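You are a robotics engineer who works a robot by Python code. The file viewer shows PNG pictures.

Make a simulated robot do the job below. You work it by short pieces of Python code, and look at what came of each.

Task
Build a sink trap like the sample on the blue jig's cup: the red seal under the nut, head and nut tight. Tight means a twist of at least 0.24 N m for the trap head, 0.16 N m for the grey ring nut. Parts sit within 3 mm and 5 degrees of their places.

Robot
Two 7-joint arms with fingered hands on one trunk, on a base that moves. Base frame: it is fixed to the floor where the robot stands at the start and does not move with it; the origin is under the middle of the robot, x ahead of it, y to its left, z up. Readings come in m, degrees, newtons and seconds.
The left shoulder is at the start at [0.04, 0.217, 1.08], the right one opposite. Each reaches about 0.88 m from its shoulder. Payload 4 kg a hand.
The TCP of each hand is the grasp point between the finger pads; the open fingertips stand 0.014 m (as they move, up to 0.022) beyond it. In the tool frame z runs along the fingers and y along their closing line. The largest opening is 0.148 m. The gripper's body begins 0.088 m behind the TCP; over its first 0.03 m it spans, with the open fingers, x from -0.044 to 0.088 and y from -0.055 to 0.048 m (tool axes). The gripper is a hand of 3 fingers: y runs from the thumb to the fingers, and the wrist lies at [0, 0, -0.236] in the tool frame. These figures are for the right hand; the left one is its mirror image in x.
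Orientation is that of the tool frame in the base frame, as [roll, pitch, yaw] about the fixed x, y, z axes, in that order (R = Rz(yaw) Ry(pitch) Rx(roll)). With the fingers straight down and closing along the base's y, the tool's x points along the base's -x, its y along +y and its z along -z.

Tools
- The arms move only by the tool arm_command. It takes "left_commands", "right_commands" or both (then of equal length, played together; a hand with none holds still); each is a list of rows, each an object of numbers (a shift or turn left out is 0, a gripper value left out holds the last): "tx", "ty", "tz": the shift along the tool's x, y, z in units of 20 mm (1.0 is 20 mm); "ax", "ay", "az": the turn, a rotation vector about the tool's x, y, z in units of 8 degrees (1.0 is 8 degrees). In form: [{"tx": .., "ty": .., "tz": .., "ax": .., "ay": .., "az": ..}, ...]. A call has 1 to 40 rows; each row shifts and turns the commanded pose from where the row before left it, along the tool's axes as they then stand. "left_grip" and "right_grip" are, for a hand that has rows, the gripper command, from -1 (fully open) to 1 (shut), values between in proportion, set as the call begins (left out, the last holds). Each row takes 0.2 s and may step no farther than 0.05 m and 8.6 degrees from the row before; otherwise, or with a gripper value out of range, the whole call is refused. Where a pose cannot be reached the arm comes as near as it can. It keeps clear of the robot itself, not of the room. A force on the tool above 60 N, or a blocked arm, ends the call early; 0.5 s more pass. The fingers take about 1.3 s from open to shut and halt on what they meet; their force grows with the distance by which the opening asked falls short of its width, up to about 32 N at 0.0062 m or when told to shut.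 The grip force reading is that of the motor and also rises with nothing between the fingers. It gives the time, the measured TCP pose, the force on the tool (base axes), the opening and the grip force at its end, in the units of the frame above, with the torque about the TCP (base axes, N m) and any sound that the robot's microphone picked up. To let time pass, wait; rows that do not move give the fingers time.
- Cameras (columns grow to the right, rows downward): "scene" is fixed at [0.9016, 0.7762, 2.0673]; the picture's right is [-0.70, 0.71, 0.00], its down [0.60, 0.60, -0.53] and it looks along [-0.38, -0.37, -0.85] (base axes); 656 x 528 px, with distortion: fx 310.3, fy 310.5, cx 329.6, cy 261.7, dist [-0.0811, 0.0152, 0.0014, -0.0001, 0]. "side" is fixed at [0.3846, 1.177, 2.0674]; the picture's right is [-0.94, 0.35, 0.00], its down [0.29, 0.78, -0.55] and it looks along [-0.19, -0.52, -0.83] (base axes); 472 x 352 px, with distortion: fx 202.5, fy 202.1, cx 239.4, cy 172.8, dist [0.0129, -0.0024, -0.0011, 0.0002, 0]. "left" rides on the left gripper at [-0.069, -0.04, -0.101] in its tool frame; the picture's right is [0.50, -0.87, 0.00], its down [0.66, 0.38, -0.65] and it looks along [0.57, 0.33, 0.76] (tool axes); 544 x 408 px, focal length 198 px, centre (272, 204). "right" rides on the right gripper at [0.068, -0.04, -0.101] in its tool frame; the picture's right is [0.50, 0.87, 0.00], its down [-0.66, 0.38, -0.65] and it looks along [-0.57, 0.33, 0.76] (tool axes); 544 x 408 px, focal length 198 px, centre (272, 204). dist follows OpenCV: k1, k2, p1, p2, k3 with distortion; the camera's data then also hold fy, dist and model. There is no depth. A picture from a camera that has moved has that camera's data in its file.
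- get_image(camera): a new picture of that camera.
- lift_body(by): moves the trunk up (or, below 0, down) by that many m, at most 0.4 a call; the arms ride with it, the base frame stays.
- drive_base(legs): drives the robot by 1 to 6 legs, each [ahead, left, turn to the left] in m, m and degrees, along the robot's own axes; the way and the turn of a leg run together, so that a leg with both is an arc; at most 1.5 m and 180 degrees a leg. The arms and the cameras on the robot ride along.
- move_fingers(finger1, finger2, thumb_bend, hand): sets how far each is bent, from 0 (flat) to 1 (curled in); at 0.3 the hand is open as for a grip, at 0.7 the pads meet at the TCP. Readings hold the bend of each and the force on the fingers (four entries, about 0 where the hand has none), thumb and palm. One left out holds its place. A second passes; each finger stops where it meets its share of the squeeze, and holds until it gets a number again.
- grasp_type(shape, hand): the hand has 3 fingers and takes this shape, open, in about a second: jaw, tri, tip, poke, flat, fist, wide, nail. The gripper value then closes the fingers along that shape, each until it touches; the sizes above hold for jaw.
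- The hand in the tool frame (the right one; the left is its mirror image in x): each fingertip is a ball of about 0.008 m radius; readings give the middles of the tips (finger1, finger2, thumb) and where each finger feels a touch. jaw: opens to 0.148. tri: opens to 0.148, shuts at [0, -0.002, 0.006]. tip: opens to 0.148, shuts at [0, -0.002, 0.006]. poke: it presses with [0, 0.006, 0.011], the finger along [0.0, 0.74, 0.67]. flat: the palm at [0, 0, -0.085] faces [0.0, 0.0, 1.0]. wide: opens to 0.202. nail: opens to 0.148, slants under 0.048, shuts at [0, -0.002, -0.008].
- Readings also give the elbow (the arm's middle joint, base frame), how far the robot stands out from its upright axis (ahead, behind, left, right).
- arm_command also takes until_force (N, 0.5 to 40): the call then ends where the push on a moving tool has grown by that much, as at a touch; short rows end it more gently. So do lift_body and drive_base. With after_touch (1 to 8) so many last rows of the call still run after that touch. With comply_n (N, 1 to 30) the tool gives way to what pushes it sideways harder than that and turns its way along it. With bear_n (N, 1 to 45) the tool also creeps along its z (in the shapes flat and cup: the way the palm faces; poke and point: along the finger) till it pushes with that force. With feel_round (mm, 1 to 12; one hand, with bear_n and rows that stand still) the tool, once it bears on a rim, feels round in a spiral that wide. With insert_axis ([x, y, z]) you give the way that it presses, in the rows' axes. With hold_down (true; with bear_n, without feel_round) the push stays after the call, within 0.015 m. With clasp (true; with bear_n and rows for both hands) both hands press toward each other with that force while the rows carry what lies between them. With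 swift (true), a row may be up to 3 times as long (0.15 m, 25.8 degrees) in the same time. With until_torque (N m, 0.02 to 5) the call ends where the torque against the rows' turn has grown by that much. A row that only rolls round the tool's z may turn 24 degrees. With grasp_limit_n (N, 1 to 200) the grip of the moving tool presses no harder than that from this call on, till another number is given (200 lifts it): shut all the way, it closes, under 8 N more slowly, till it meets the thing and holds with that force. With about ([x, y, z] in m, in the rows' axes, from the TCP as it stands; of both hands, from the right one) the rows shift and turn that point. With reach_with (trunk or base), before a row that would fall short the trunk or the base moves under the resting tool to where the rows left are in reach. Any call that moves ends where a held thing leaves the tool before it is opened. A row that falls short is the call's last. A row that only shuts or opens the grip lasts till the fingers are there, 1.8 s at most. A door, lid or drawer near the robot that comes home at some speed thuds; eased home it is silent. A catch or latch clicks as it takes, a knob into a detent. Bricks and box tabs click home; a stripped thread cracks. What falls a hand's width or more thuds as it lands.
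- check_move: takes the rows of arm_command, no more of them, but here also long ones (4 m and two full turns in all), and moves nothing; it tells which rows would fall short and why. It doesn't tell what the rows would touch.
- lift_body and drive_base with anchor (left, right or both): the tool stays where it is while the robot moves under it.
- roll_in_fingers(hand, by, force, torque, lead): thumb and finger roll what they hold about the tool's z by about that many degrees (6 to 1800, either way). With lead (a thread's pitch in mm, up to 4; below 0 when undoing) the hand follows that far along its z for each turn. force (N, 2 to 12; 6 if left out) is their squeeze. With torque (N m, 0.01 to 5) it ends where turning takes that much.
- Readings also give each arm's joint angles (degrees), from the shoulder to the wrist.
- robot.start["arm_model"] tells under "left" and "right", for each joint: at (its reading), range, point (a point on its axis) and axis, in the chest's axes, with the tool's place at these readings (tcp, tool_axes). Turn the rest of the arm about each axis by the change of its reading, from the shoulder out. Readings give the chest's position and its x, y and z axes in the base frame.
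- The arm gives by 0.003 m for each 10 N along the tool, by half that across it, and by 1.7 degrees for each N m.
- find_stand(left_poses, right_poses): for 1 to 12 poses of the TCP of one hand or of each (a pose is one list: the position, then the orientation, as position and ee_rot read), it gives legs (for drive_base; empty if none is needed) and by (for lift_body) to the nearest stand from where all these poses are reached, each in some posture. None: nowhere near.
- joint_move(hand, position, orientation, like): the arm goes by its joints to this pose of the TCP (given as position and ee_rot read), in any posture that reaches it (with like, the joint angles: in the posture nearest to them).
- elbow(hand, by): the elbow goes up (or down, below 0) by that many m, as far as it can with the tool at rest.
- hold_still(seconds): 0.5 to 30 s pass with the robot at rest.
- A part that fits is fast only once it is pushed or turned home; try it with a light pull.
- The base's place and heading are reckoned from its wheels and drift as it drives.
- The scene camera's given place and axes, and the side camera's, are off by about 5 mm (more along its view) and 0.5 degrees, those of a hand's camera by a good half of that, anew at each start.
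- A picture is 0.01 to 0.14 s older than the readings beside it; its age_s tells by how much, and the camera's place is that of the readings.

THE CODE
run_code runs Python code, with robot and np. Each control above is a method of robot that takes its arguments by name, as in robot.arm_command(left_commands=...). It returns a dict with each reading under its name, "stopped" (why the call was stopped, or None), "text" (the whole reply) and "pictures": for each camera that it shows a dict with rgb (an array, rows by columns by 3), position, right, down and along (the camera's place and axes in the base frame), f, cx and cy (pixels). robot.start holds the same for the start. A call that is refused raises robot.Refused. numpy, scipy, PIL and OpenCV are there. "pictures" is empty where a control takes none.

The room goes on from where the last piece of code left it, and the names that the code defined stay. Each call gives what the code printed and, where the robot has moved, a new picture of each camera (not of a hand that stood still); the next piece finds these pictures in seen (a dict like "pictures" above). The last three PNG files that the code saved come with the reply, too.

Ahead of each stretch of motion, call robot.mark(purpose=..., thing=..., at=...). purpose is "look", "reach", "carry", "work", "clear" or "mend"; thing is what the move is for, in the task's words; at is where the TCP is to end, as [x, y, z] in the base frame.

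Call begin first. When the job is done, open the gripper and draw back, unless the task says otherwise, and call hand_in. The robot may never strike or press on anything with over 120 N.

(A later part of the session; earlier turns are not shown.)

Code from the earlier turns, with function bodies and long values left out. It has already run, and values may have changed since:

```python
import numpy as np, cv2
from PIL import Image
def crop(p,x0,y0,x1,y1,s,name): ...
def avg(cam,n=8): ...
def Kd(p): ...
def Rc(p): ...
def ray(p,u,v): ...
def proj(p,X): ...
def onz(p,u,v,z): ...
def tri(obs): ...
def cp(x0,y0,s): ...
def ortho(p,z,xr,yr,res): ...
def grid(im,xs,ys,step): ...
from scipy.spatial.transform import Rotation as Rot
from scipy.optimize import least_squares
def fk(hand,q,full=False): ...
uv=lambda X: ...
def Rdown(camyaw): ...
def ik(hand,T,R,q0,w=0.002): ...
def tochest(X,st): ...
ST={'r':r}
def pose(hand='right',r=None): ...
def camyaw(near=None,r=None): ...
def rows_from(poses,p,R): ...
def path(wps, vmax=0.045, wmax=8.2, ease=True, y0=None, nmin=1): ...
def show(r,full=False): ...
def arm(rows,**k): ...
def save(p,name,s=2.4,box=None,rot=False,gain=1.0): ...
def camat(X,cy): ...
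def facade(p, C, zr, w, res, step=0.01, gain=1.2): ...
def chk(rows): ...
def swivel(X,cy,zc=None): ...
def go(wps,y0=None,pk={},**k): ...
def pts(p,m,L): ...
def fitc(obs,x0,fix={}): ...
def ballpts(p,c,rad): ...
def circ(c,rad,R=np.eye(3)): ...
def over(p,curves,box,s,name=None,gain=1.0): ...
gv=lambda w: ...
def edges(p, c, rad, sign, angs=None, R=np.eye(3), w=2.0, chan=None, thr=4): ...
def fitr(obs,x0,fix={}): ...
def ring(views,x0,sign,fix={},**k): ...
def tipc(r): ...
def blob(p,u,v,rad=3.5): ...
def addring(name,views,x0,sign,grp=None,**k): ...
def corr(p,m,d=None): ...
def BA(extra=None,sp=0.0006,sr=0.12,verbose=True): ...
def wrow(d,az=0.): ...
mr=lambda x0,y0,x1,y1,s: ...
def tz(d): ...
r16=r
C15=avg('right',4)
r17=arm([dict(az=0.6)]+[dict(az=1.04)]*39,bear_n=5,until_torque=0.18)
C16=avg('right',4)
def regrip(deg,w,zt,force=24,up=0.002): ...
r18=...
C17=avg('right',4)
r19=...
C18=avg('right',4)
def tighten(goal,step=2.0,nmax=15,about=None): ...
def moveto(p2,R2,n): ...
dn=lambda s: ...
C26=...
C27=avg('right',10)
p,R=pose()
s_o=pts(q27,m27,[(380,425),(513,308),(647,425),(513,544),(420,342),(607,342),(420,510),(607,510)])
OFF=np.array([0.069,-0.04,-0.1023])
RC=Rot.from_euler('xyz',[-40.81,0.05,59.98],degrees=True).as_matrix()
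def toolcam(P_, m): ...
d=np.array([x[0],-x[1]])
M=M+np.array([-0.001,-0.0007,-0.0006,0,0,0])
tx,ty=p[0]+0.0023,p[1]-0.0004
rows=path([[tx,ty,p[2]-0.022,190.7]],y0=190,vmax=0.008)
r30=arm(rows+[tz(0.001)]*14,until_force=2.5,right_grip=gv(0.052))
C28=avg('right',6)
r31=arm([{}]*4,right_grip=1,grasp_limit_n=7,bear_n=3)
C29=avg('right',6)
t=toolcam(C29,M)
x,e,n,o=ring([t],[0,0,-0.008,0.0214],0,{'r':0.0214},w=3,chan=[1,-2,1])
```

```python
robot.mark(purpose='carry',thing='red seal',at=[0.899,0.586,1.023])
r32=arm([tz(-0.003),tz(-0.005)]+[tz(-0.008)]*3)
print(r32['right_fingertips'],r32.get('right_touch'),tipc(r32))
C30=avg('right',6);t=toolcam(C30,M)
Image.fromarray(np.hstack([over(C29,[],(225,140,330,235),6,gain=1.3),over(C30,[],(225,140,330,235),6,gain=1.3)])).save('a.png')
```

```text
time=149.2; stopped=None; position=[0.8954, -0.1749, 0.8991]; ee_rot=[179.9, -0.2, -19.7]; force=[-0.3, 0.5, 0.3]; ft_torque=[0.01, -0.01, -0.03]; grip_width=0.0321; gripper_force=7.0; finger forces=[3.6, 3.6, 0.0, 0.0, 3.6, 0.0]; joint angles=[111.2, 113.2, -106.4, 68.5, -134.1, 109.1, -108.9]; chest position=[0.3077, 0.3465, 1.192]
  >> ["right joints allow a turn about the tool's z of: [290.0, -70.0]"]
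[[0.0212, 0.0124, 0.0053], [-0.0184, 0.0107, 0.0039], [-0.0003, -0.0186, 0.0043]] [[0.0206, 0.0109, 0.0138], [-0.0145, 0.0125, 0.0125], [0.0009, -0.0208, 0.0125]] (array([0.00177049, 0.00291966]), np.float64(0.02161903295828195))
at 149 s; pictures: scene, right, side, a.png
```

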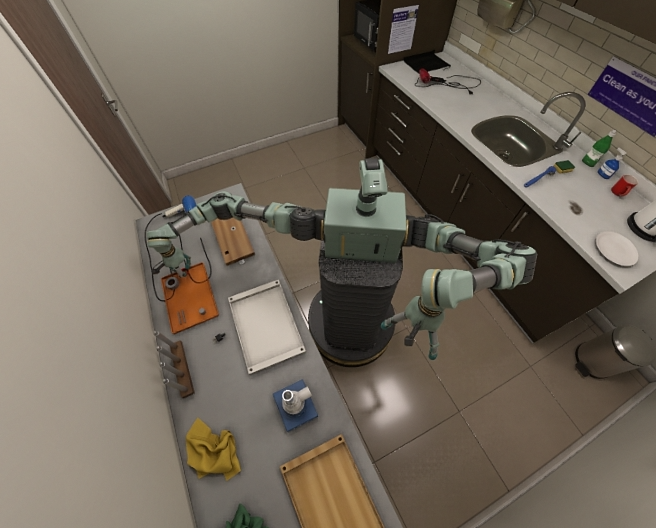

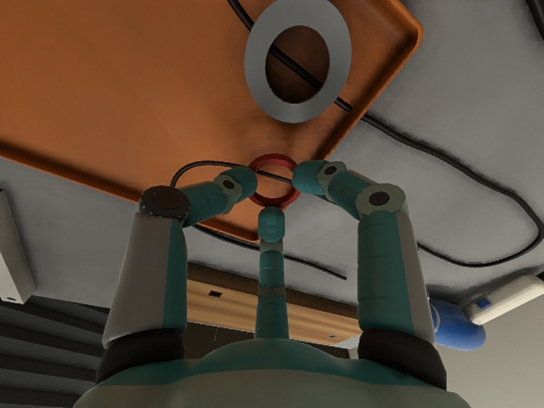

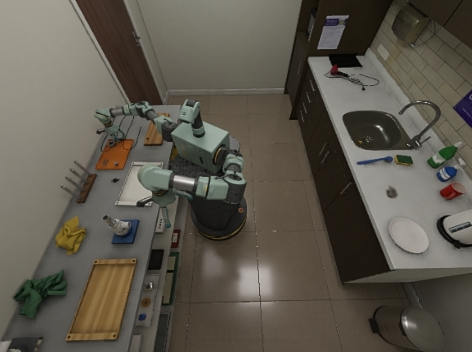

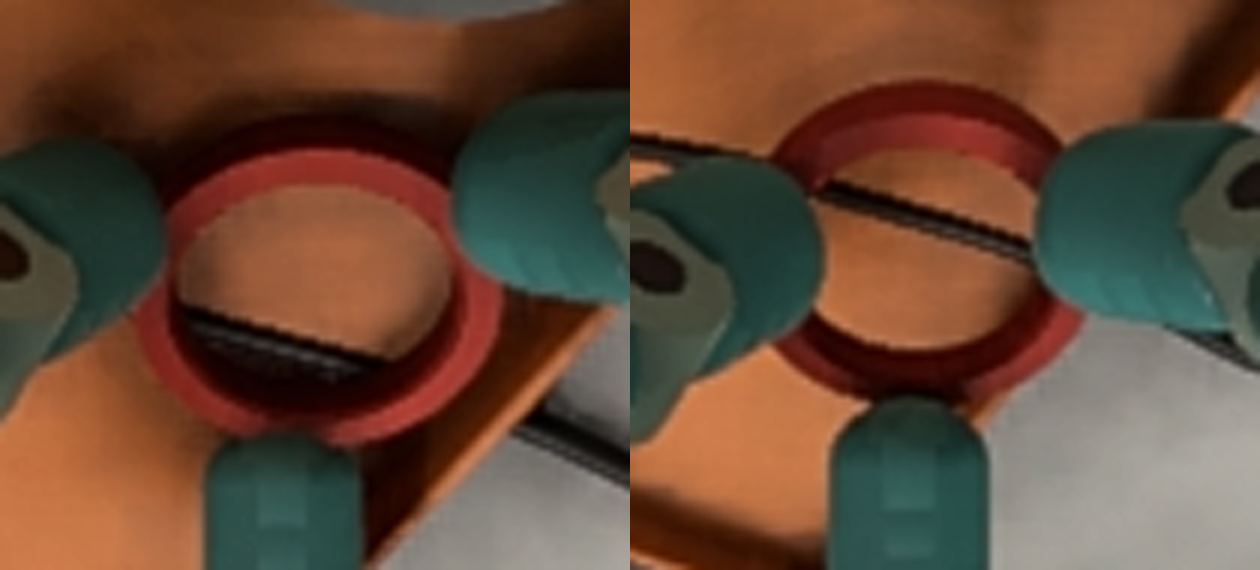

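```python
m30=lambda u,v:cp(225,140,6)(u-630,v)
t=toolcam(C30,M)
so30=pts(t,m30,[(925,113),(860,125),(990,125),(1040,160),(775,352),(835,395),(1000,395),(1060,350),(1085,315)])
si30=pts(t,m30,[(925,148),(870,160),(985,162),(830,192),(1025,195),(830,345),(925,375),(1010,350)])
print(fitc(so30,[0,0,-.0125,.0214],{'r':.0214}),fitc(so30,[0,0,-.0125,.0214],{'z':-.0125}),fitc(si30,[0,0,-.0125,.0167],{'z':-.0125}))
r=go([[0.905,-0.11,0.95,194],[0.925,0.10,1.02,205],[0.92,0.33,1.09,218],[0.905,0.52,1.135,228],[0.8985,0.585,1.122,230]],y0=190,pk=dict(vmax=0.035))
r33=ST['r'];print(r33['right_fingertips'],r33.get('right_touch'),tipc(r33))
C31=avg('right',10)
over(C31,[],(215,115,330,235),9,'a.png',1.2);
```

```text
(array([ 0.001 , -0.0003, -0.0143,  0.0214]), 0.25) (array([ 0.0021,  0.0003, -0.0125,  0.0211]), 0.24) (array([ 0.0032, -0.0001, -0.0125,  0.0158]), 0.38)
time=154.8; stopped=None; position=[0.8993, 0.5856, 1.1254]; ee_rot=[-179.9, 0.0, 19.9]; force=[-0.5, 0.5, 0.1]; ft_torque=[0.01, 0.0, -0.02]; grip_width=0.0321; gripper_force=7.3; finger forces=[3.7, 3.7, 0.1, 0.1, 3.2, 0.0]; joint angles=[108.0, 23.9, -92.2, 59.6, -124.3, 128.3, -79.2]; chest position=[0.3093, 0.3505, 1.1907]
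  >> ["right joints allow a turn about the tool's z of: [270.0, -90.0]"]
[[0.0212, 0.0124, 0.0053], [-0.0184, 0.0107, 0.0039], [-0.0003, -0.0186, 0.0043]] [[0.0199, 0.0113, 0.0144], [-0.014, 0.012, 0.013], [0.0006, -0.0209, 0.0128]] (array([0.00177049, 0.00291966]), np.float64(0.02161903295828195))
at 155 s; pictures: scene, right, side, a.png
```

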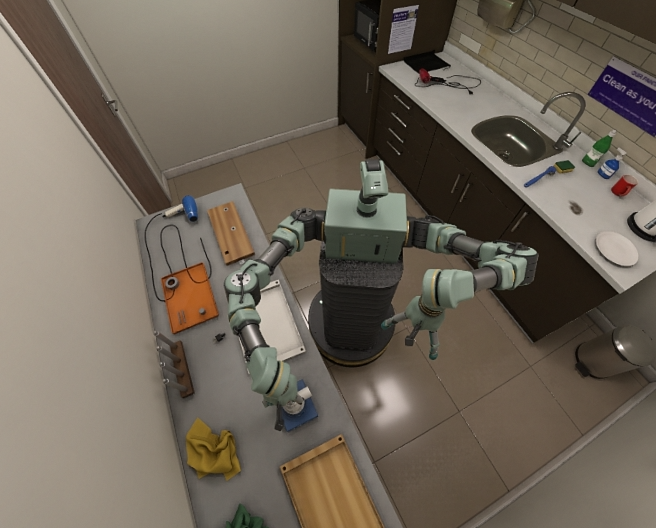

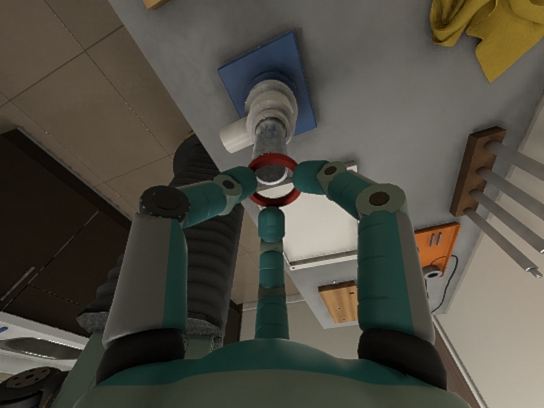

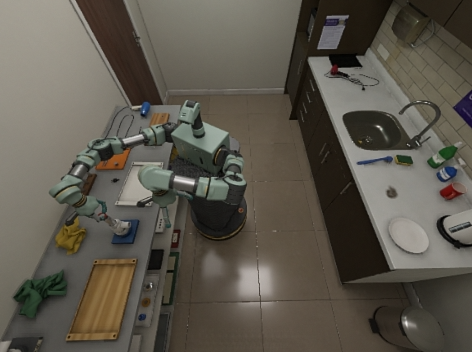

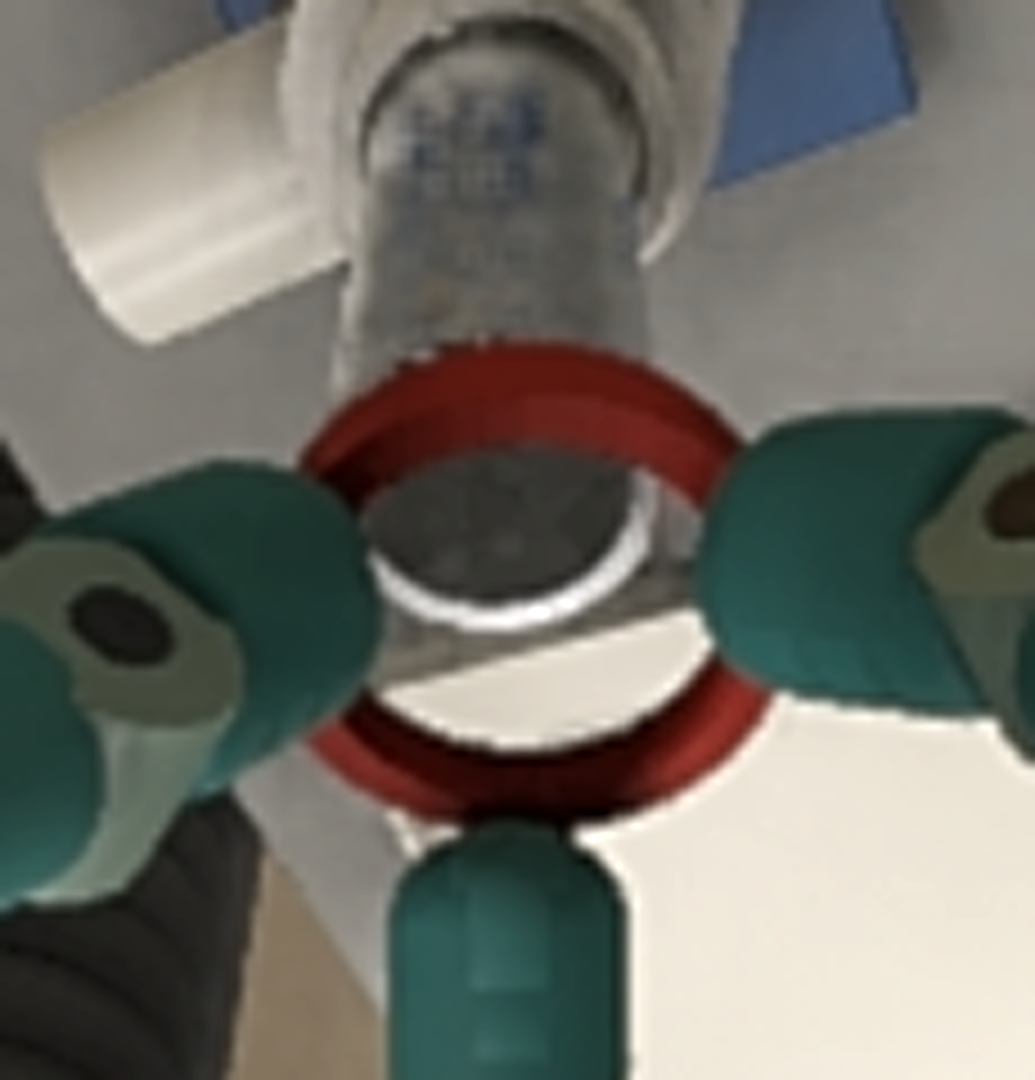

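```python
m31=cp(215,115,9);t=toolcam(C31,M);p,R=pose()
pt31=pts(t,m31,[(500,632),(657,510),(620,590),(400,602),(565,620),(445,624),(645,555),(375,578)])
zp=1.0836-p[2]
print('pipe',fitc(pt31,[0,0,zp,.016],{'z':zp,'r':.016}),fitc(pt31,[0,0,zp,.016],{'r':.016}))
# seal: top outer, top inner, bottom outer (near side), bottom inner (far side)
sto=pts(t,m31,[(530,393),(440,405),(620,410),(700,455),(305,742),(380,800),(450,820),(620,818),(720,765),(772,700)])
sti=pts(t,m31,[(530,443),(440,457),(620,460),(690,503),(375,497),(430,775),(530,788),(640,760),(715,690)])
sbo=pts(t,m31,[(530,338),(430,352),(630,355),(710,410),(340,425)])
sbi=pts(t,m31,[(530,752),(440,733),(620,730),(680,688),(390,700)])
def fitseal(sto,sti,sbo,sbi,x0):
    def f(x):
        c=x[:3];n=np.array([x[3],x[4],1.]);n/=np.linalg.norm(n);res=[]
        for obs,rad,dz in ((sto,.0214,0),(sti,.0167,0),(sbo,.0214,-x[5]),(sbi,.0167,-x[5])):
            for o in obs:
                a,b=ray(*o);c2=c+n*dz;X=a+b*((c2-a)@n)/(b@n);res.append((np.linalg.norm(X-c2)-rad)*1000)
        return res+[x[3]*10,x[4]*10,(x[5]-.0065)*500]
    s=least_squares(f,x0,x_scale=0.001);return s.x.round(4),np.sqrt(np.mean(s.fun**2)).round(2)
xs,e=fitseal(sto,sti,sbo,sbi,[0.002,0,-0.013,0,0,0.0065]);print('seal',xs,e)
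xp=fitc(pt31,[0,0,zp,.016],{'z':zp,'r':.016})[0]
over(t,[proj(t,circ(xs[:3],.0214)),proj(t,circ(xs[:3],.0167)),proj(t,circ(xp[:3],.016))],(215,115,330,235),9,'a.png',1.2);
print(R[:,2])
```

```text
pipe (array([-0.0021,  0.0004, -0.0418,  0.016 ]), 0.43) (array([-0.01  , -0.0044, -0.0544,  0.016 ]), 0.14)
seal [ 0.0018 -0.0003 -0.0145 -0.0003  0.0064  0.0063] 0.43
[-5.94074084e-04  1.64111154e-03 -9.99998477e-01]
at 155 s; pictures: a.png
```

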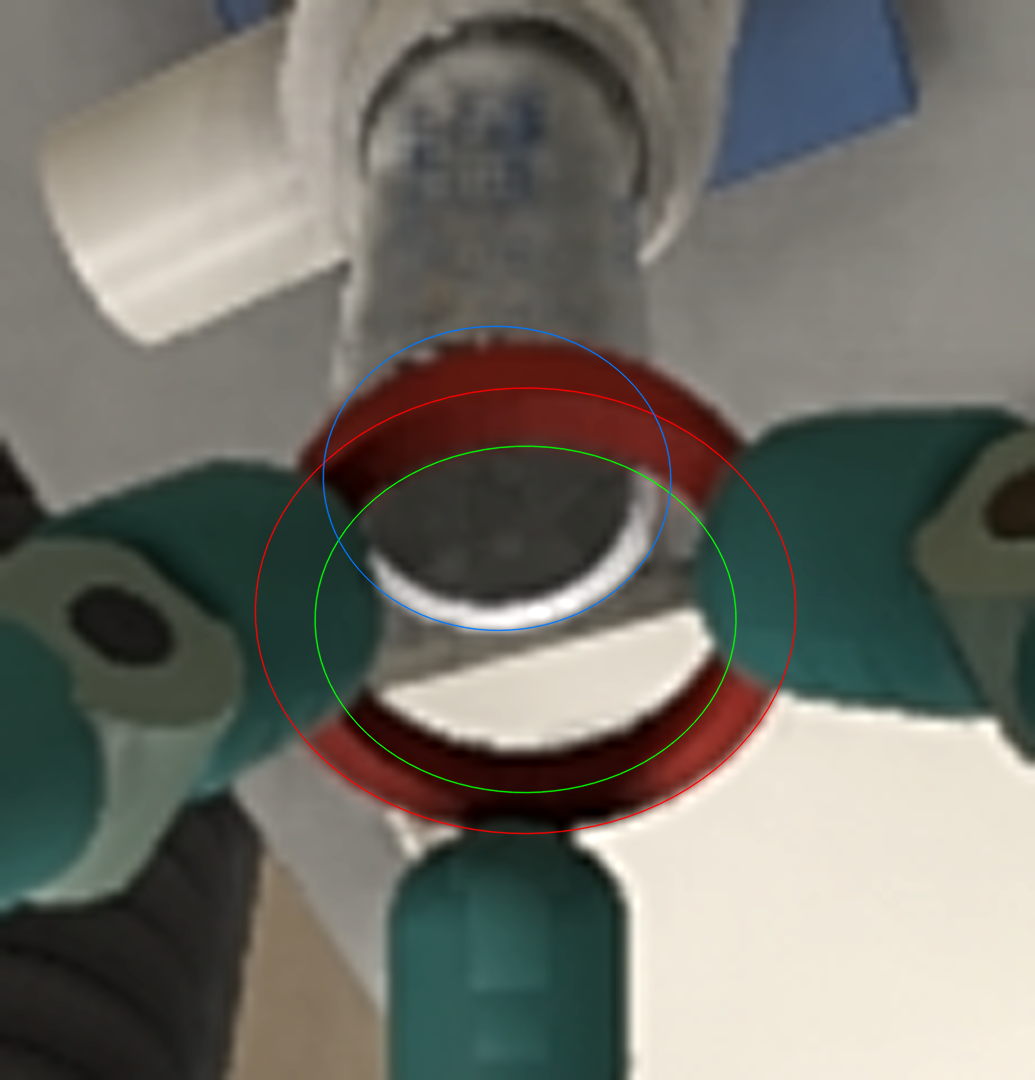

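```python
xp=fitc(pt31,[0,0,zp,.015],{'z':zp})[0];print(xp)
d=xp[:2]-xs[:2];d[1]*=-1;gap=(xs[2]-0.0063)-zp;print(d,gap)
dz=gap-0.004
r34=arm([dict(tx=d[0]*f/0.02,ty=d[1]*f/0.02,tz=dz*g/0.02) for f,g in ((.5,.35),(.35,.35),(.15,.3))])
C32=avg('right',10);t=toolcam(C32,M);p,R=pose();zp=1.0836-p[2];print(zp)
Image.fromarray(np.hstack([over(t,[],(235,135,310,215),9,gain=1.2),over(t,[proj(t,circ([xs[0],xs[1],xs[2]-0.0063-0.004],.015))],(235,135,310,215),9,gain=1.2)])).save('a.png')
```

```text
[-0.0034 -0.0008 -0.0418  0.0147]
[-0.0052  0.0005] 0.02100000000000006
time=156.7; stopped=None; position=[0.8938, 0.5837, 1.1075]; ee_rot=[-179.9, -0.1, 20.0]; force=[-0.2, -0.9, 0.0]; ft_torque=[0.0, -0.01, -0.01]; grip_width=0.0321; gripper_force=7.3; finger forces=[3.7, 3.7, 0.0, 0.0, 3.2, 0.1]; joint angles=[104.9, 25.6, -88.8, 64.5, -127.1, 128.2, -75.9]; chest position=[0.3094, 0.3508, 1.1906]
  >> ["right joints allow a turn about the tool's z of: [260.0, -100.0]"]
-0.023900000000000032
at 157 s; pictures: scene, right, side, a.png
```

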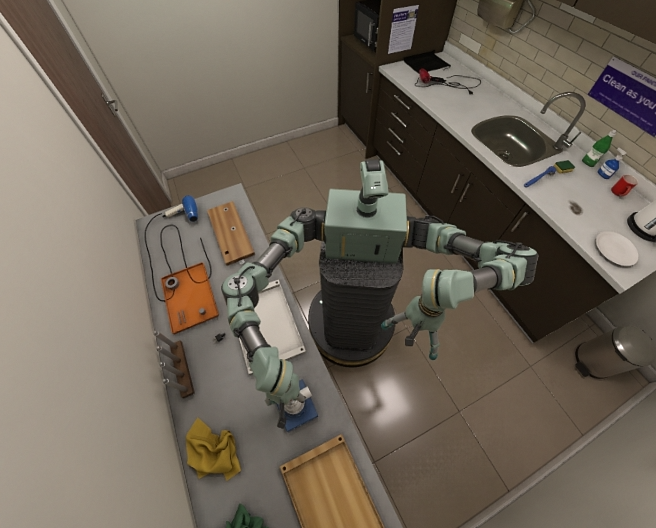

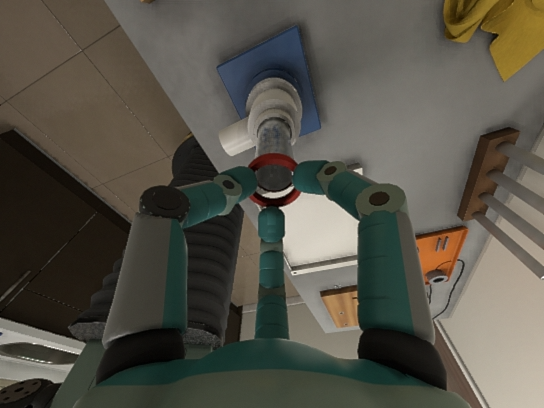

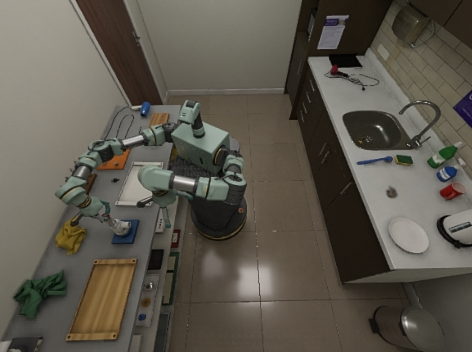

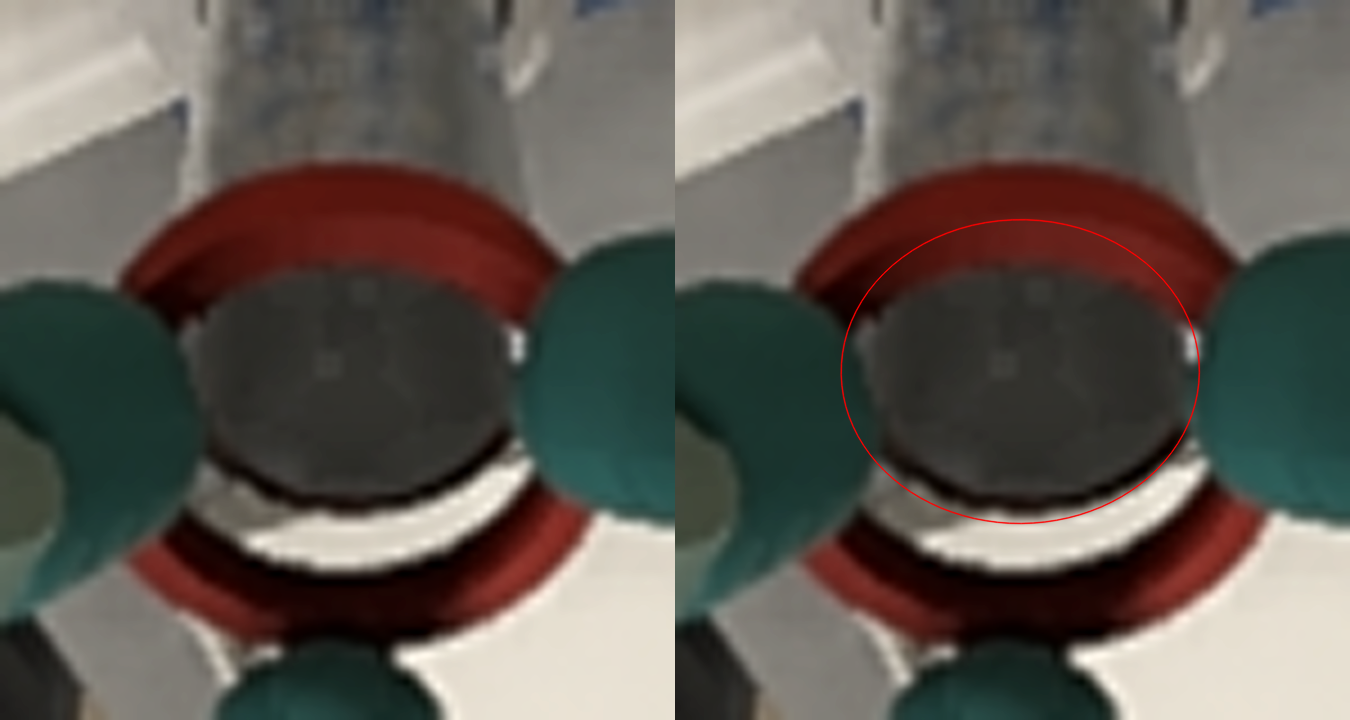

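```python
def camshift(toward,right,dz=0.):
    d=toward*np.array([.866,-.5])+right*np.array([.5,.866]);return dict(tx=float(d[0]/0.02),ty=float(d[1]/0.02),tz=dz/0.02)
r35=arm([camshift(0.0004,0.00065,0.0008)]+[tz(0.0008)]*18,until_force=2)
print(r35['right_fingertips'],r35.get('right_touch'))
C33=avg('right',10);t=toolcam(C33,M);p,R=pose();zp=1.0836-p[2];print(zp)
Image.fromarray(np.hstack([over(t,[],(235,135,310,215),9,gain=1.3),over(t,[proj(t,circ([xs[0],xs[1],zp],.015))],(235,135,310,215),9,gain=1.3)])).save('a.png')
```

```text
time=158.4; stopped=stopped in row 6 (right hand): the force on the tool changed by as much as was asked; the commanded pose now lies on the row's line, as far along as the tool got; position=[0.8939, 0.5824, 1.1054]; ee_rot=[-179.9, -0.1, 20.0]; force=[-0.7, 0.6, -0.2]; ft_torque=[0.01, 0.0, 0.01]; grip_width=0.0321; gripper_force=6.2; finger forces=[4.6, 3.6, 0.0, 0.0, 3.7, 0.1]; joint angles=[104.8, 26.1, -88.7, 65.1, -127.0, 128.0, -75.5]; chest position=[0.3093, 0.3508, 1.1906]
  >> ["right joints allow a turn about the tool's z of: [260.0, -100.0]", "stopped in row 6 (right hand): the force on the tool changed by as much as was asked; the commanded pose now lies on the row's line, as far along as the tool got"]
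[[0.0212, 0.0124, 0.0053], [-0.0184, 0.0107, 0.0039], [-0.0003, -0.0186, 0.0043]] [[0.0199, 0.0109, 0.013], [-0.0141, 0.0119, 0.0139], [0.0017, -0.0209, 0.0121]]
-0.02180000000000004
at 158 s; pictures: scene, side, a.png
```

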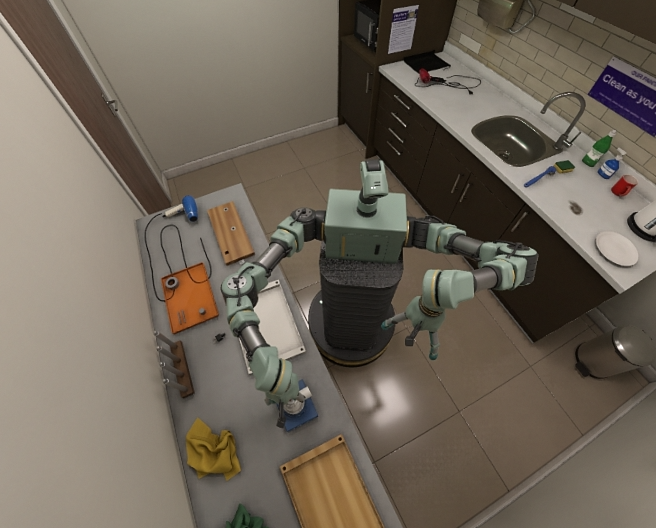

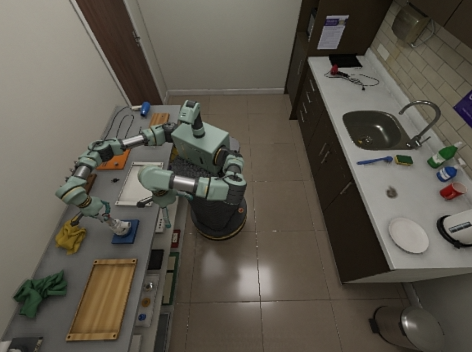

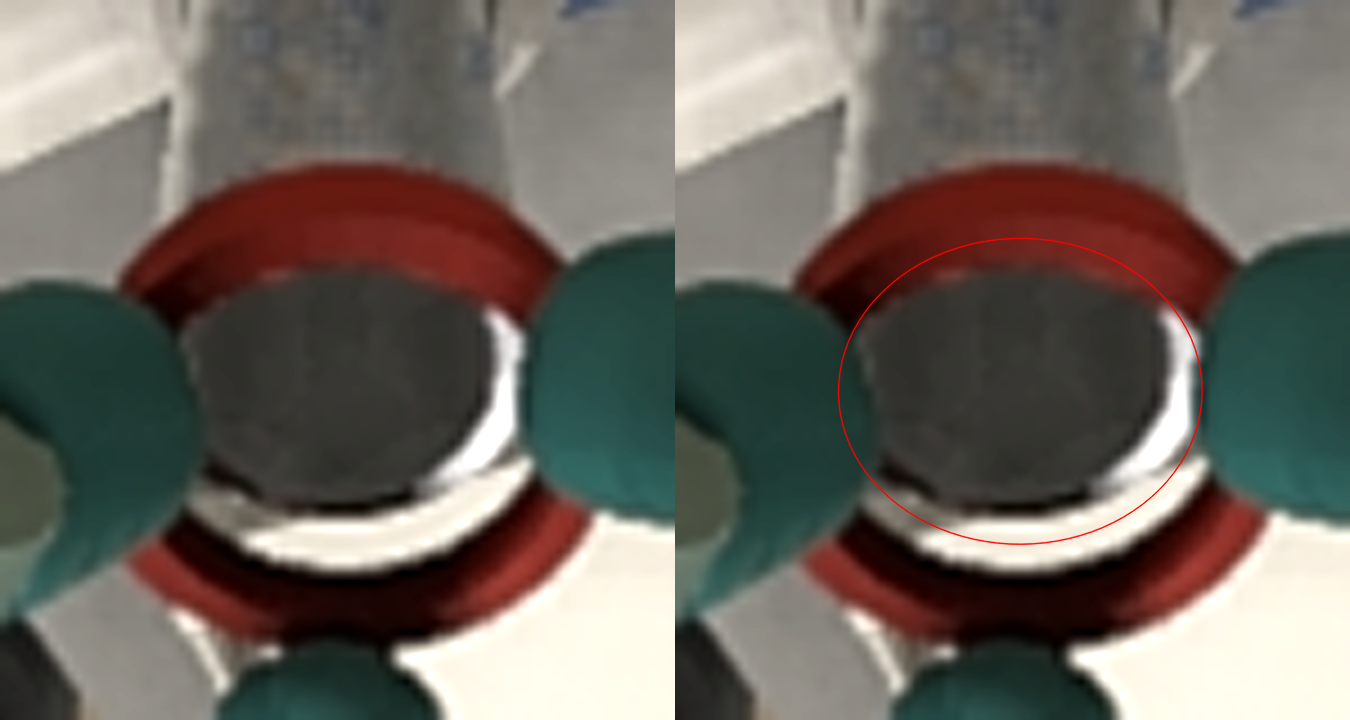

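```python
m33=cp(235,135,9)
pt33=pts(t,m33,[(335,517),(250,502),(420,500),(490,462),(525,400)])
pi33=pts(t,m33,[(335,495),(255,480),(420,474),(470,435),(495,370),(490,320)])
bi33=pts(t,m33,[(345,573),(250,552),(440,553),(510,503),(195,515)])
for z in (-0.0208,-0.0218):
    print(z,fitc(pt33,[0,0,z,.015],{'z':z}),fitc(pt33,[0,0,z,.015],{'z':z,'r':.015}),fitc(pi33,[0,0,z,.013],{'z':z}))
print('seal bottom inner',fitc(bi33,[0,0,-.0208,.0167],{'z':-.0208}),fitc(bi33,[0,0,-.0208,.0167],{'z':-.0208,'r':.0167}))
# wall radii of the pipe from the clear picture on the tray
t2=toolcam(C26,M);m26=cp(225,95,6.5)
o=pts(t2,m26,[(78,1010),(275,893),(478,1015),(280,1135),(130,935),(420,935)]);i=pts(t2,m26,[(115,1015),(275,925),(440,1020),(280,1110)])
xo=fitc(o,[0,0,.038,.016],{'z':.038});print(xo,fitc(i,[0,0,.038,.013],{'z':.038}))
Image.fromarray(np.hstack([over(C32,[],(215,20,335,160),5,gain=1.2),over(C33,[],(215,20,335,160),5,gain=1.2)])).save('a.png')
```

```text
-0.0208 (array([ 0.0056,  0.0027, -0.0208,  0.0162]), 0.21) (array([ 0.0048,  0.0016, -0.0208,  0.015 ]), 0.32) (array([ 0.0049,  0.0026, -0.0208,  0.0132]), 0.08)
-0.0218 (array([ 0.0051,  0.0024, -0.0218,  0.0163]), 0.21) (array([ 0.0041,  0.0011, -0.0218,  0.015 ]), 0.34) (array([ 0.0044,  0.0023, -0.0218,  0.0133]), 0.09)
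seal bottom inner (array([ 0.0011, -0.0009, -0.0208,  0.0166]), 0.03) (array([ 0.0012, -0.0008, -0.0208,  0.0167]), 0.04)
(array([-0.0063, -0.0014,  0.038 ,  0.0165]), 0.15) (array([-0.006 , -0.0012,  0.038 ,  0.0131]), 0.34)
at 158 s; pictures: a.png
```

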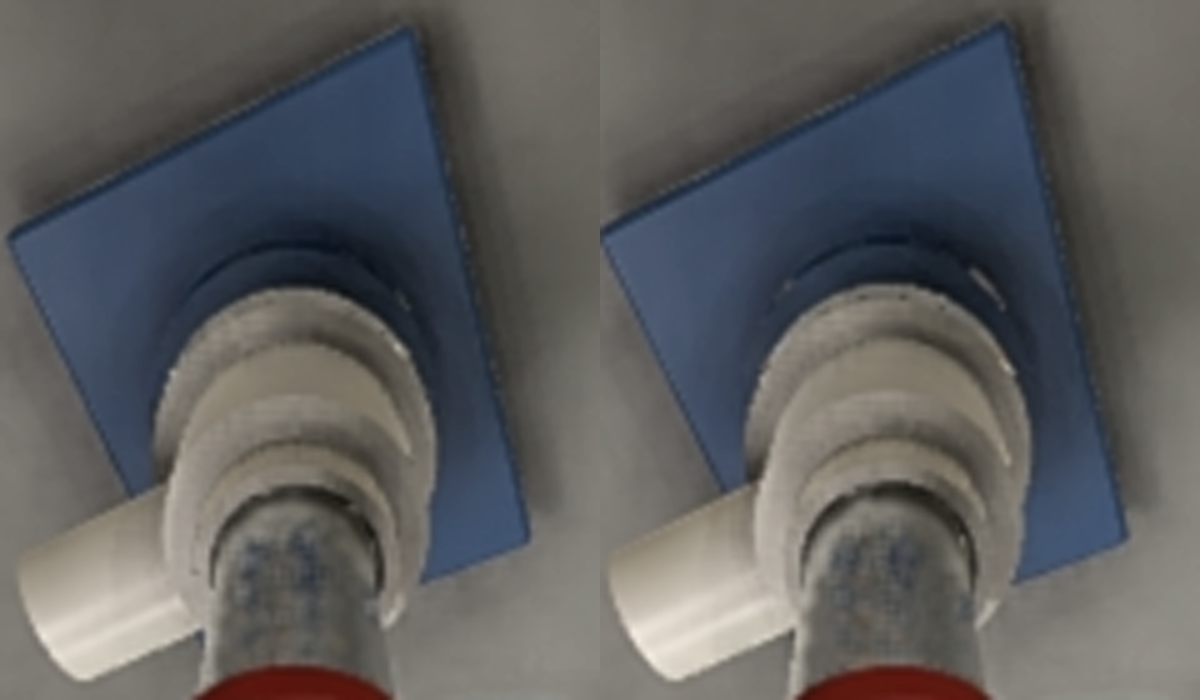

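```python
def tr(x): 
    d=np.array([x[0],-x[1]]);return 'toward %.1f right %.1f z %.1f r %.1f'%(1000*d@[.866,-.5],1000*d@[.5,.866],1000*x[2],1000*x[3])
ims=[]
for nm,P_,r_ in (('C31',C31,r33),('C32',C32,r34),('C33',C33,r35)):
    t=toolcam(P_,M);z=r_['right_position'][2]
    p,R=pose('right',r_);c=R.T@(np.array([0.8987,0.5855,1.008])-p);c=c*[1,-1,-1]
    x,e,n,o=ring([t],[c[0],c[1],c[2],0.0176],1,{'z':c[2],'r':0.0176},angs=np.arange(-55,116,5),w=3);print(nm,'pred',tr(np.r_[c,0]),'| neck chamfer',tr(x),e,n)
    ims.append(over(t,[proj(t,circ(x[:3],.0176)),proj(t,circ(x[:3],.0214)),proj(t,circ([x[0],x[1],1.0836-z],.0162)),proj(t,circ([x[0],x[1],1.0836-z],.0131))],(245,105,303,210),8,gain=1.3))
Image.fromarray(np.hstack(ims)).save('a.png')
print('seal',tr([.0011,-.0009,-.0208,.0167]),'pipe',tr([.0047,.0024,-.0213,.0132]))
```

```text
C31 pred toward -0.6 right -0.2 z -117.4 r 0.0 | neck chamfer toward -0.3 right -1.3 z -117.4 r 17.6 0.26 33
C32 pred toward 4.3 right 2.7 z -99.5 r 0.0 | neck chamfer toward 4.9 right 2.4 z -99.5 r 17.6 0.27 31
C33 pred toward 5.2 right 1.7 z -97.4 r 0.0 | neck chamfer toward 6.1 right 0.8 z -97.4 r 17.6 0.27 33
seal toward 0.5 right 1.3 z -20.8 r 16.7 pipe toward 5.3 right 0.3 z -21.3 r 13.2
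at 158 s; pictures: a.png
```

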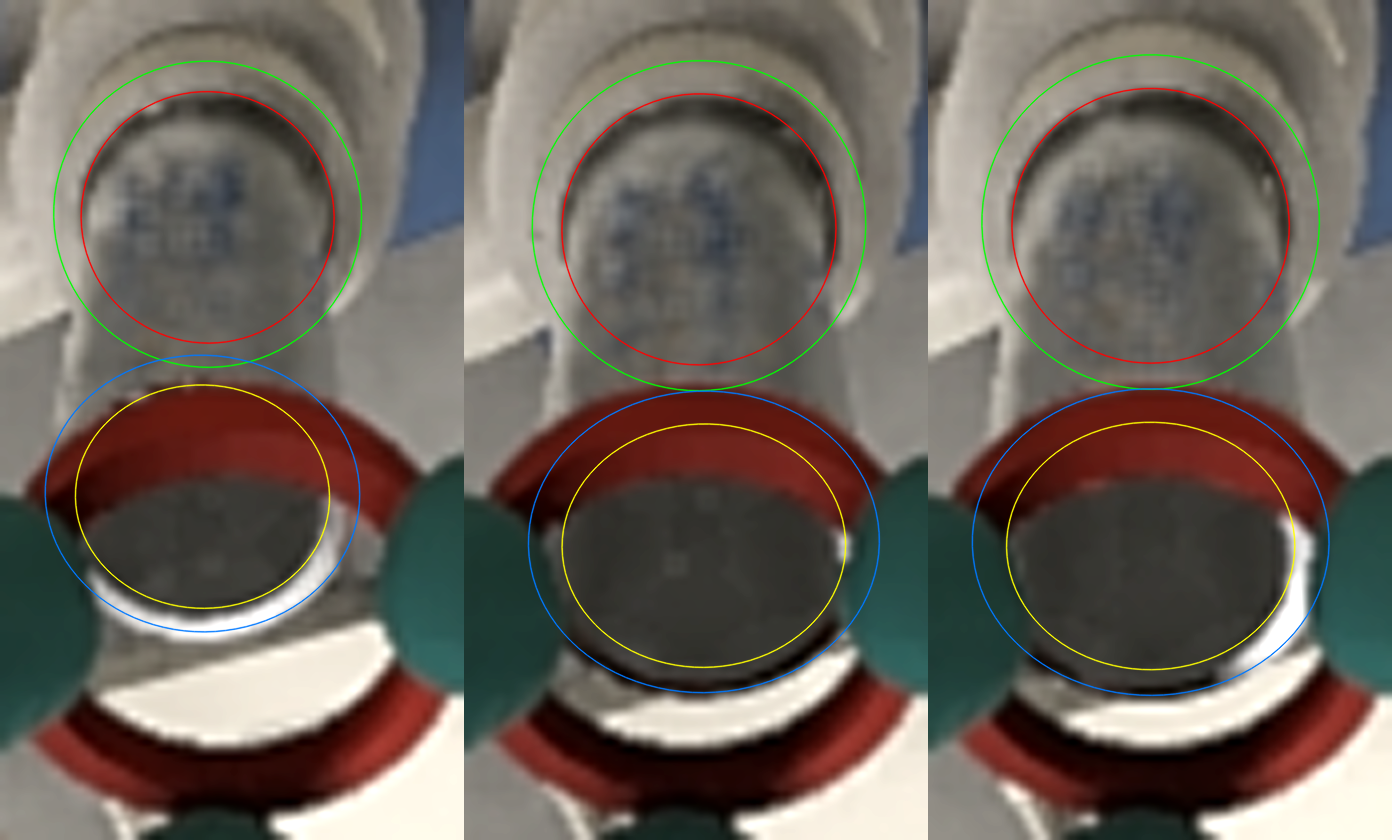

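```python
r36=arm([camshift(0.001,-0.0002,-0.001),camshift(0.0025,-0.0006),camshift(0.0015,-0.0003)])
C34=avg('right',10);t=toolcam(C34,M);p,R=pose();zp=1.0836-p[2];print(zp)
c=R.T@(np.array([0.8987,0.5855,1.008])-p);c=c*[1,-1,-1]
x,e,n,o=ring([t],[c[0],c[1],c[2],0.0176],1,{'z':c[2],'r':0.0176},angs=np.arange(-55,116,5),w=3);print(tr(x))
Image.fromarray(np.hstack([over(t,[],(235,135,310,215),9,gain=1.3),over(t,[proj(t,circ([.0011,-.0009,zp],.0162)),proj(t,circ([.0011,-.0009,zp],.0131))],(235,135,310,215),9,gain=1.3)])).save('a.png')
```

```text
time=159.4; stopped=None; position=[0.8958, 0.5886, 1.1068]; ee_rot=[-179.9, -0.1, 20.0]; force=[-0.5, 0.4, 0.1]; ft_torque=[0.01, 0.01, 0.02]; grip_width=0.0321; gripper_force=6.6; finger forces=[4.0, 3.7, 0.0, 0.1, 3.4, 0.0]; joint angles=[105.0, 24.9, -89.2, 62.8, -126.9, 127.9, -76.6]; chest position=[0.3093, 0.3509, 1.1906]
  >> ["right joints allow a turn about the tool's z of: [270.0, -100.0]"]
-0.02320000000000011
toward 1.0 right 2.5 z -98.8 r 17.6
at 159 s; pictures: scene, right, side, a.png
```

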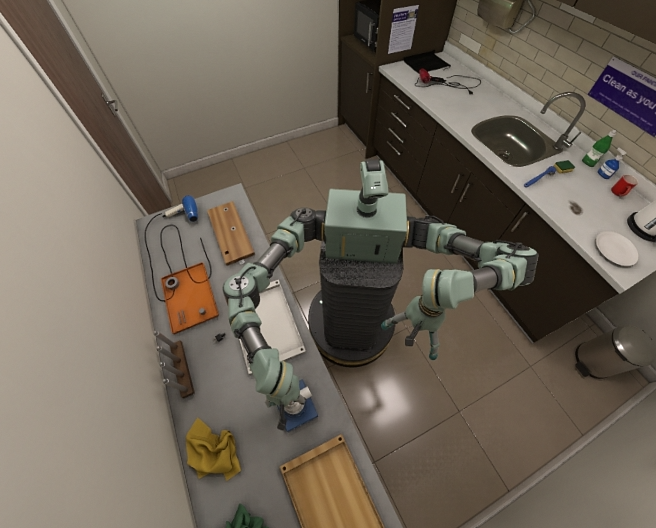

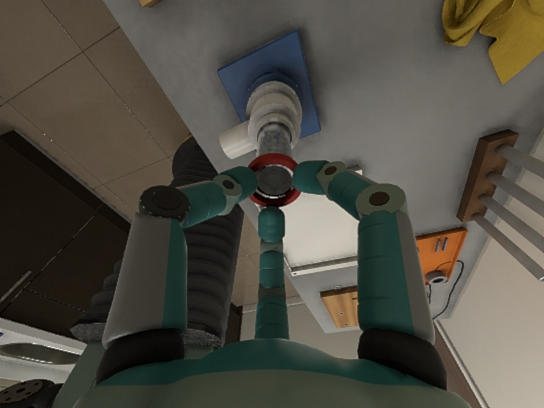

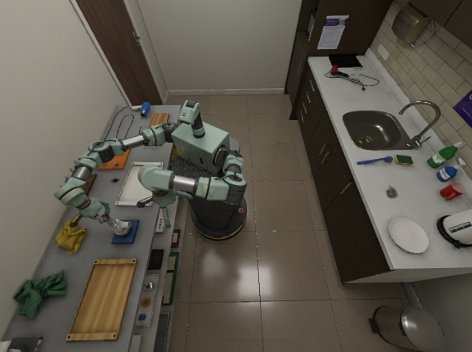

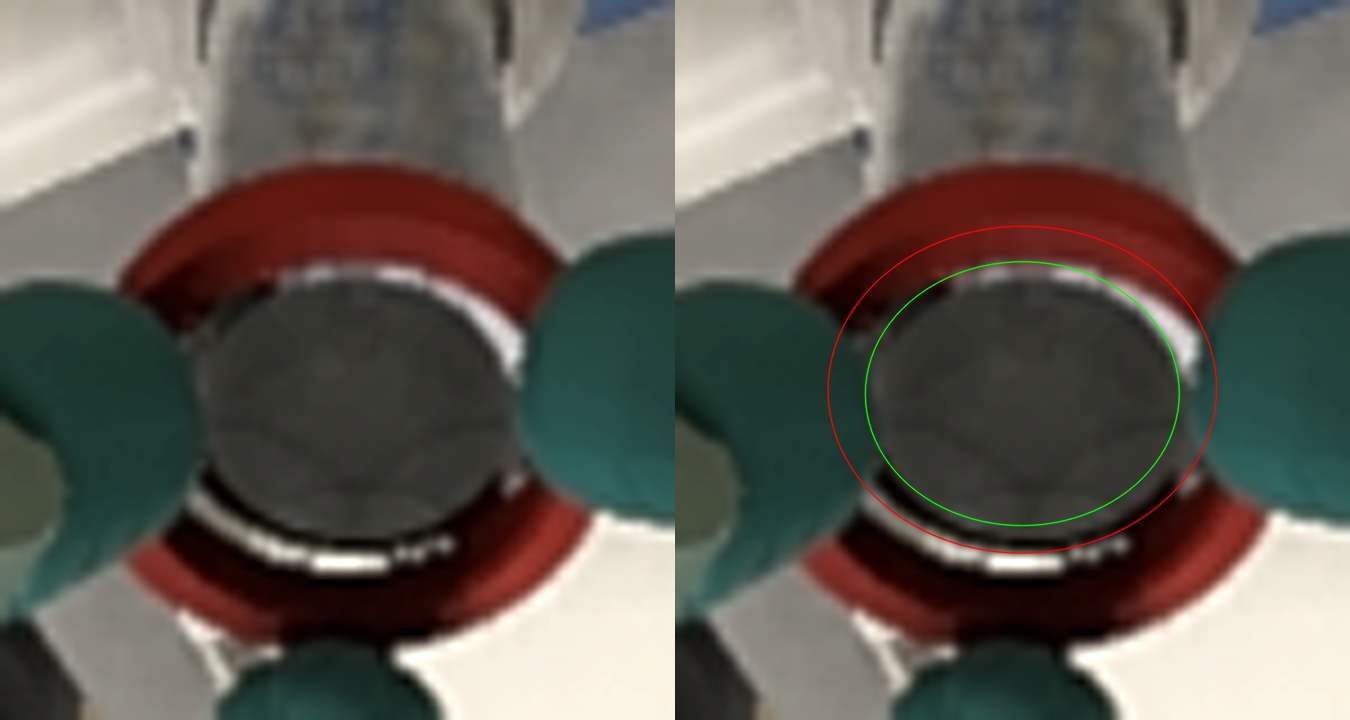

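```python
r37=arm([camshift(-0.0006,0.0004,0.0005)]+[tz(0.0008)]*17,until_force=2.5)
print(r37['right_fingertips'],r37.get('right_touch'))
C35=avg('right',10);t=toolcam(C35,M);p,R=pose();zp=1.0836-p[2];print(zp)
Image.fromarray(np.hstack([over(t,[],(235,135,310,215),9,gain=1.3),over(t,[proj(t,circ([.0011,-.0009,zp],.0162)),proj(t,circ([.0011,-.0009,zp],.0131))],(235,135,310,215),9,gain=1.3)])).save('a.png')
```

```text
time=163.9; stopped=stopped in row 18 (right hand): the force on the tool changed by as much as was asked; the commanded pose now lies on the row's line, as far along as the tool got; position=[0.8957, 0.5858, 1.0935]; ee_rot=[-179.9, 0.0, 20.0]; force=[0.2, 0.9, 2.1]; ft_torque=[0.01, -0.01, 0.01]; grip_width=0.0329; gripper_force=7.0; finger forces=[4.3, 3.9, 0.0, 0.1, 4.8, 0.1]; joint angles=[103.5, 25.7, -88.7, 64.5, -126.9, 126.5, -75.0]; chest position=[0.3091, 0.3508, 1.1906]
  >> ["right joints allow a turn about the tool's z of: [260.0, -100.0]", "stopped in row 18 (right hand): the force on the tool changed by as much as was asked; the commanded pose now lies on the row's line, as far along as the tool got"]
[[0.0212, 0.0124, 0.0053], [-0.0184, 0.0107, 0.0039], [-0.0003, -0.0186, 0.0043]] [[0.0202, 0.0116, 0.0138], [-0.014, 0.0123, 0.0126], [0.0018, -0.0185, 0.0111]]
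-0.00990000000000002
at 164 s; pictures: scene, right, side, a.png
```

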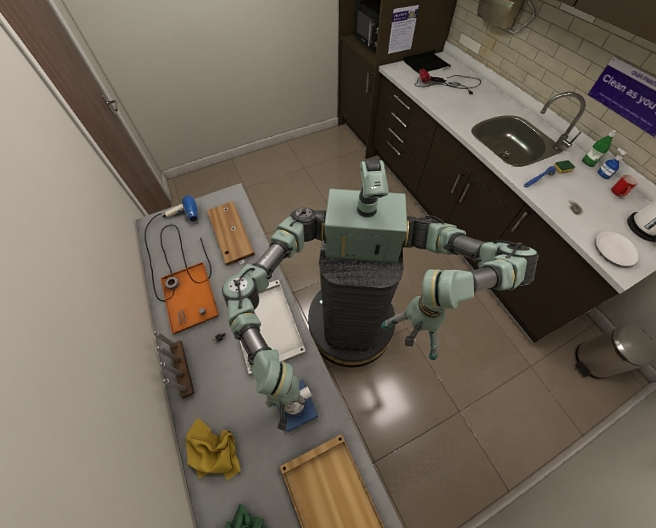

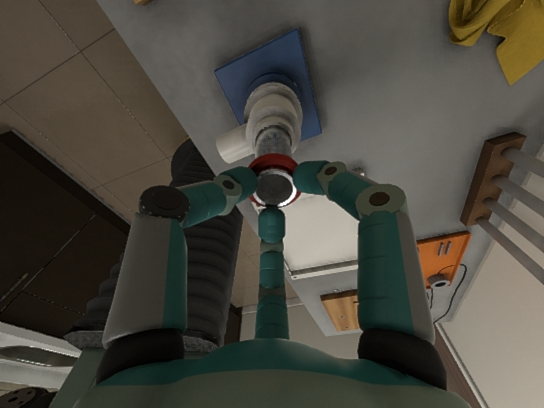

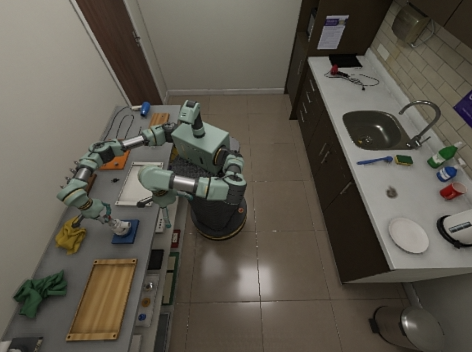

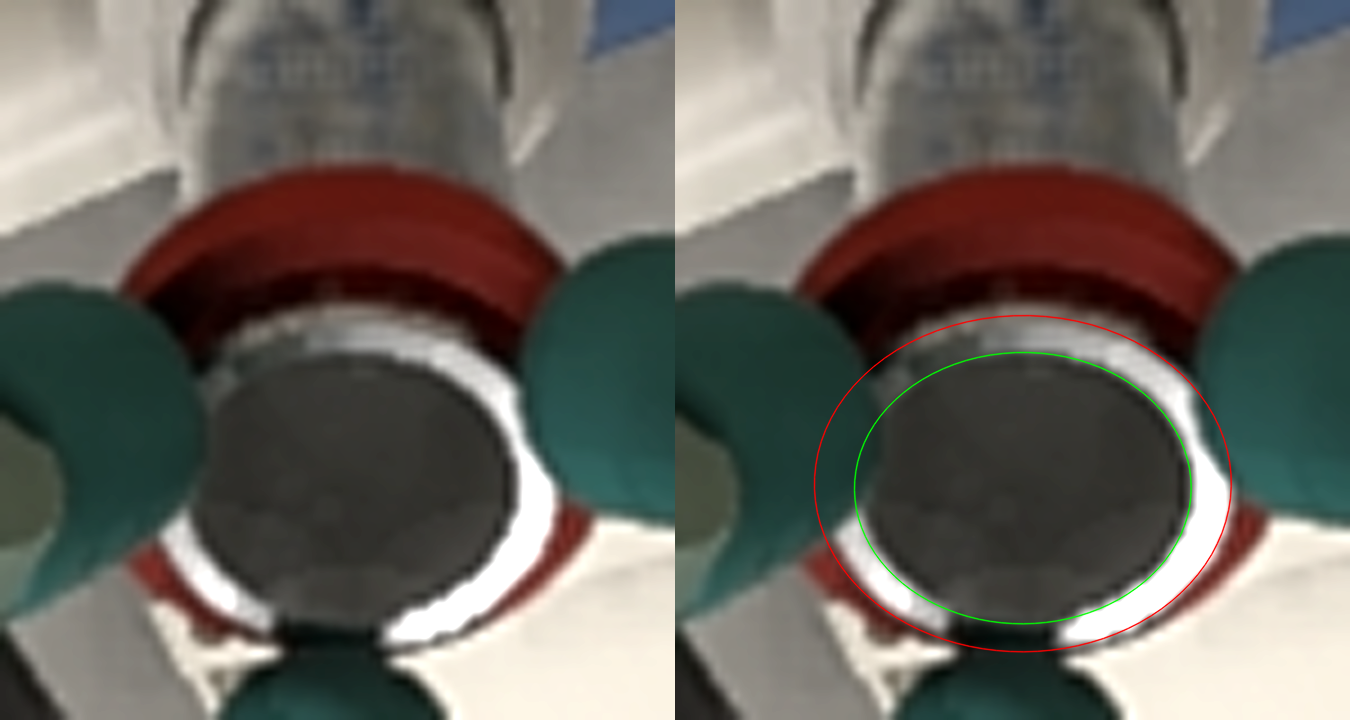

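```python
robot.mark(purpose='clear',thing='red seal',at=[0.8957,0.5858,1.0935])
r38=arm([{}],right_grip=gv(0.066))
C36=avg('right',10);t=toolcam(C36,M);p,R=pose()
x,e,n,o=ring([t],[0.001,-0.001,1.0145-p[2],0.0214],0,{'r':0.0214},angs=np.arange(-55,116,5),w=3,chan=[1,-2,1]);print(tr(x),e,n,x[2]+p[2])
over(t,[],(225,85,320,215),8,'a.png',1.3);
```

```text
time=165.0; stopped=None; position=[0.8961, 0.5861, 1.0932]; ee_rot=[-179.9, -0.1, 20.0]; force=[-0.6, -0.2, 0.3]; ft_torque=[-0.02, 0.0, 0.01]; grip_width=0.065; gripper_force=0.2; finger forces=[0.1, 0.0, 0.0, 0.0, 0.0, 0.1]; joint angles=[103.5, 25.7, -88.7, 64.4, -126.9, 126.5, -75.0]; chest position=[0.3093, 0.3508, 1.1906]
  >> ["right joints allow a turn about the tool's z of: [260.0, -100.0]"]
numpy/_core/fromnumeric.py:3860: RuntimeWarning: Mean of empty slice.
  return _methods._mean(a, axis=axis, dtype=dtype,
numpy/_core/_methods.py:144: RuntimeWarning: invalid value encountered in scalar divide
  ret = ret.dtype.type(ret / rcount)
toward 0.4 right 1.4 z -78.7 r 21.4 nan 0 1.0145
at 165 s; pictures: scene, right, side, a.png
```

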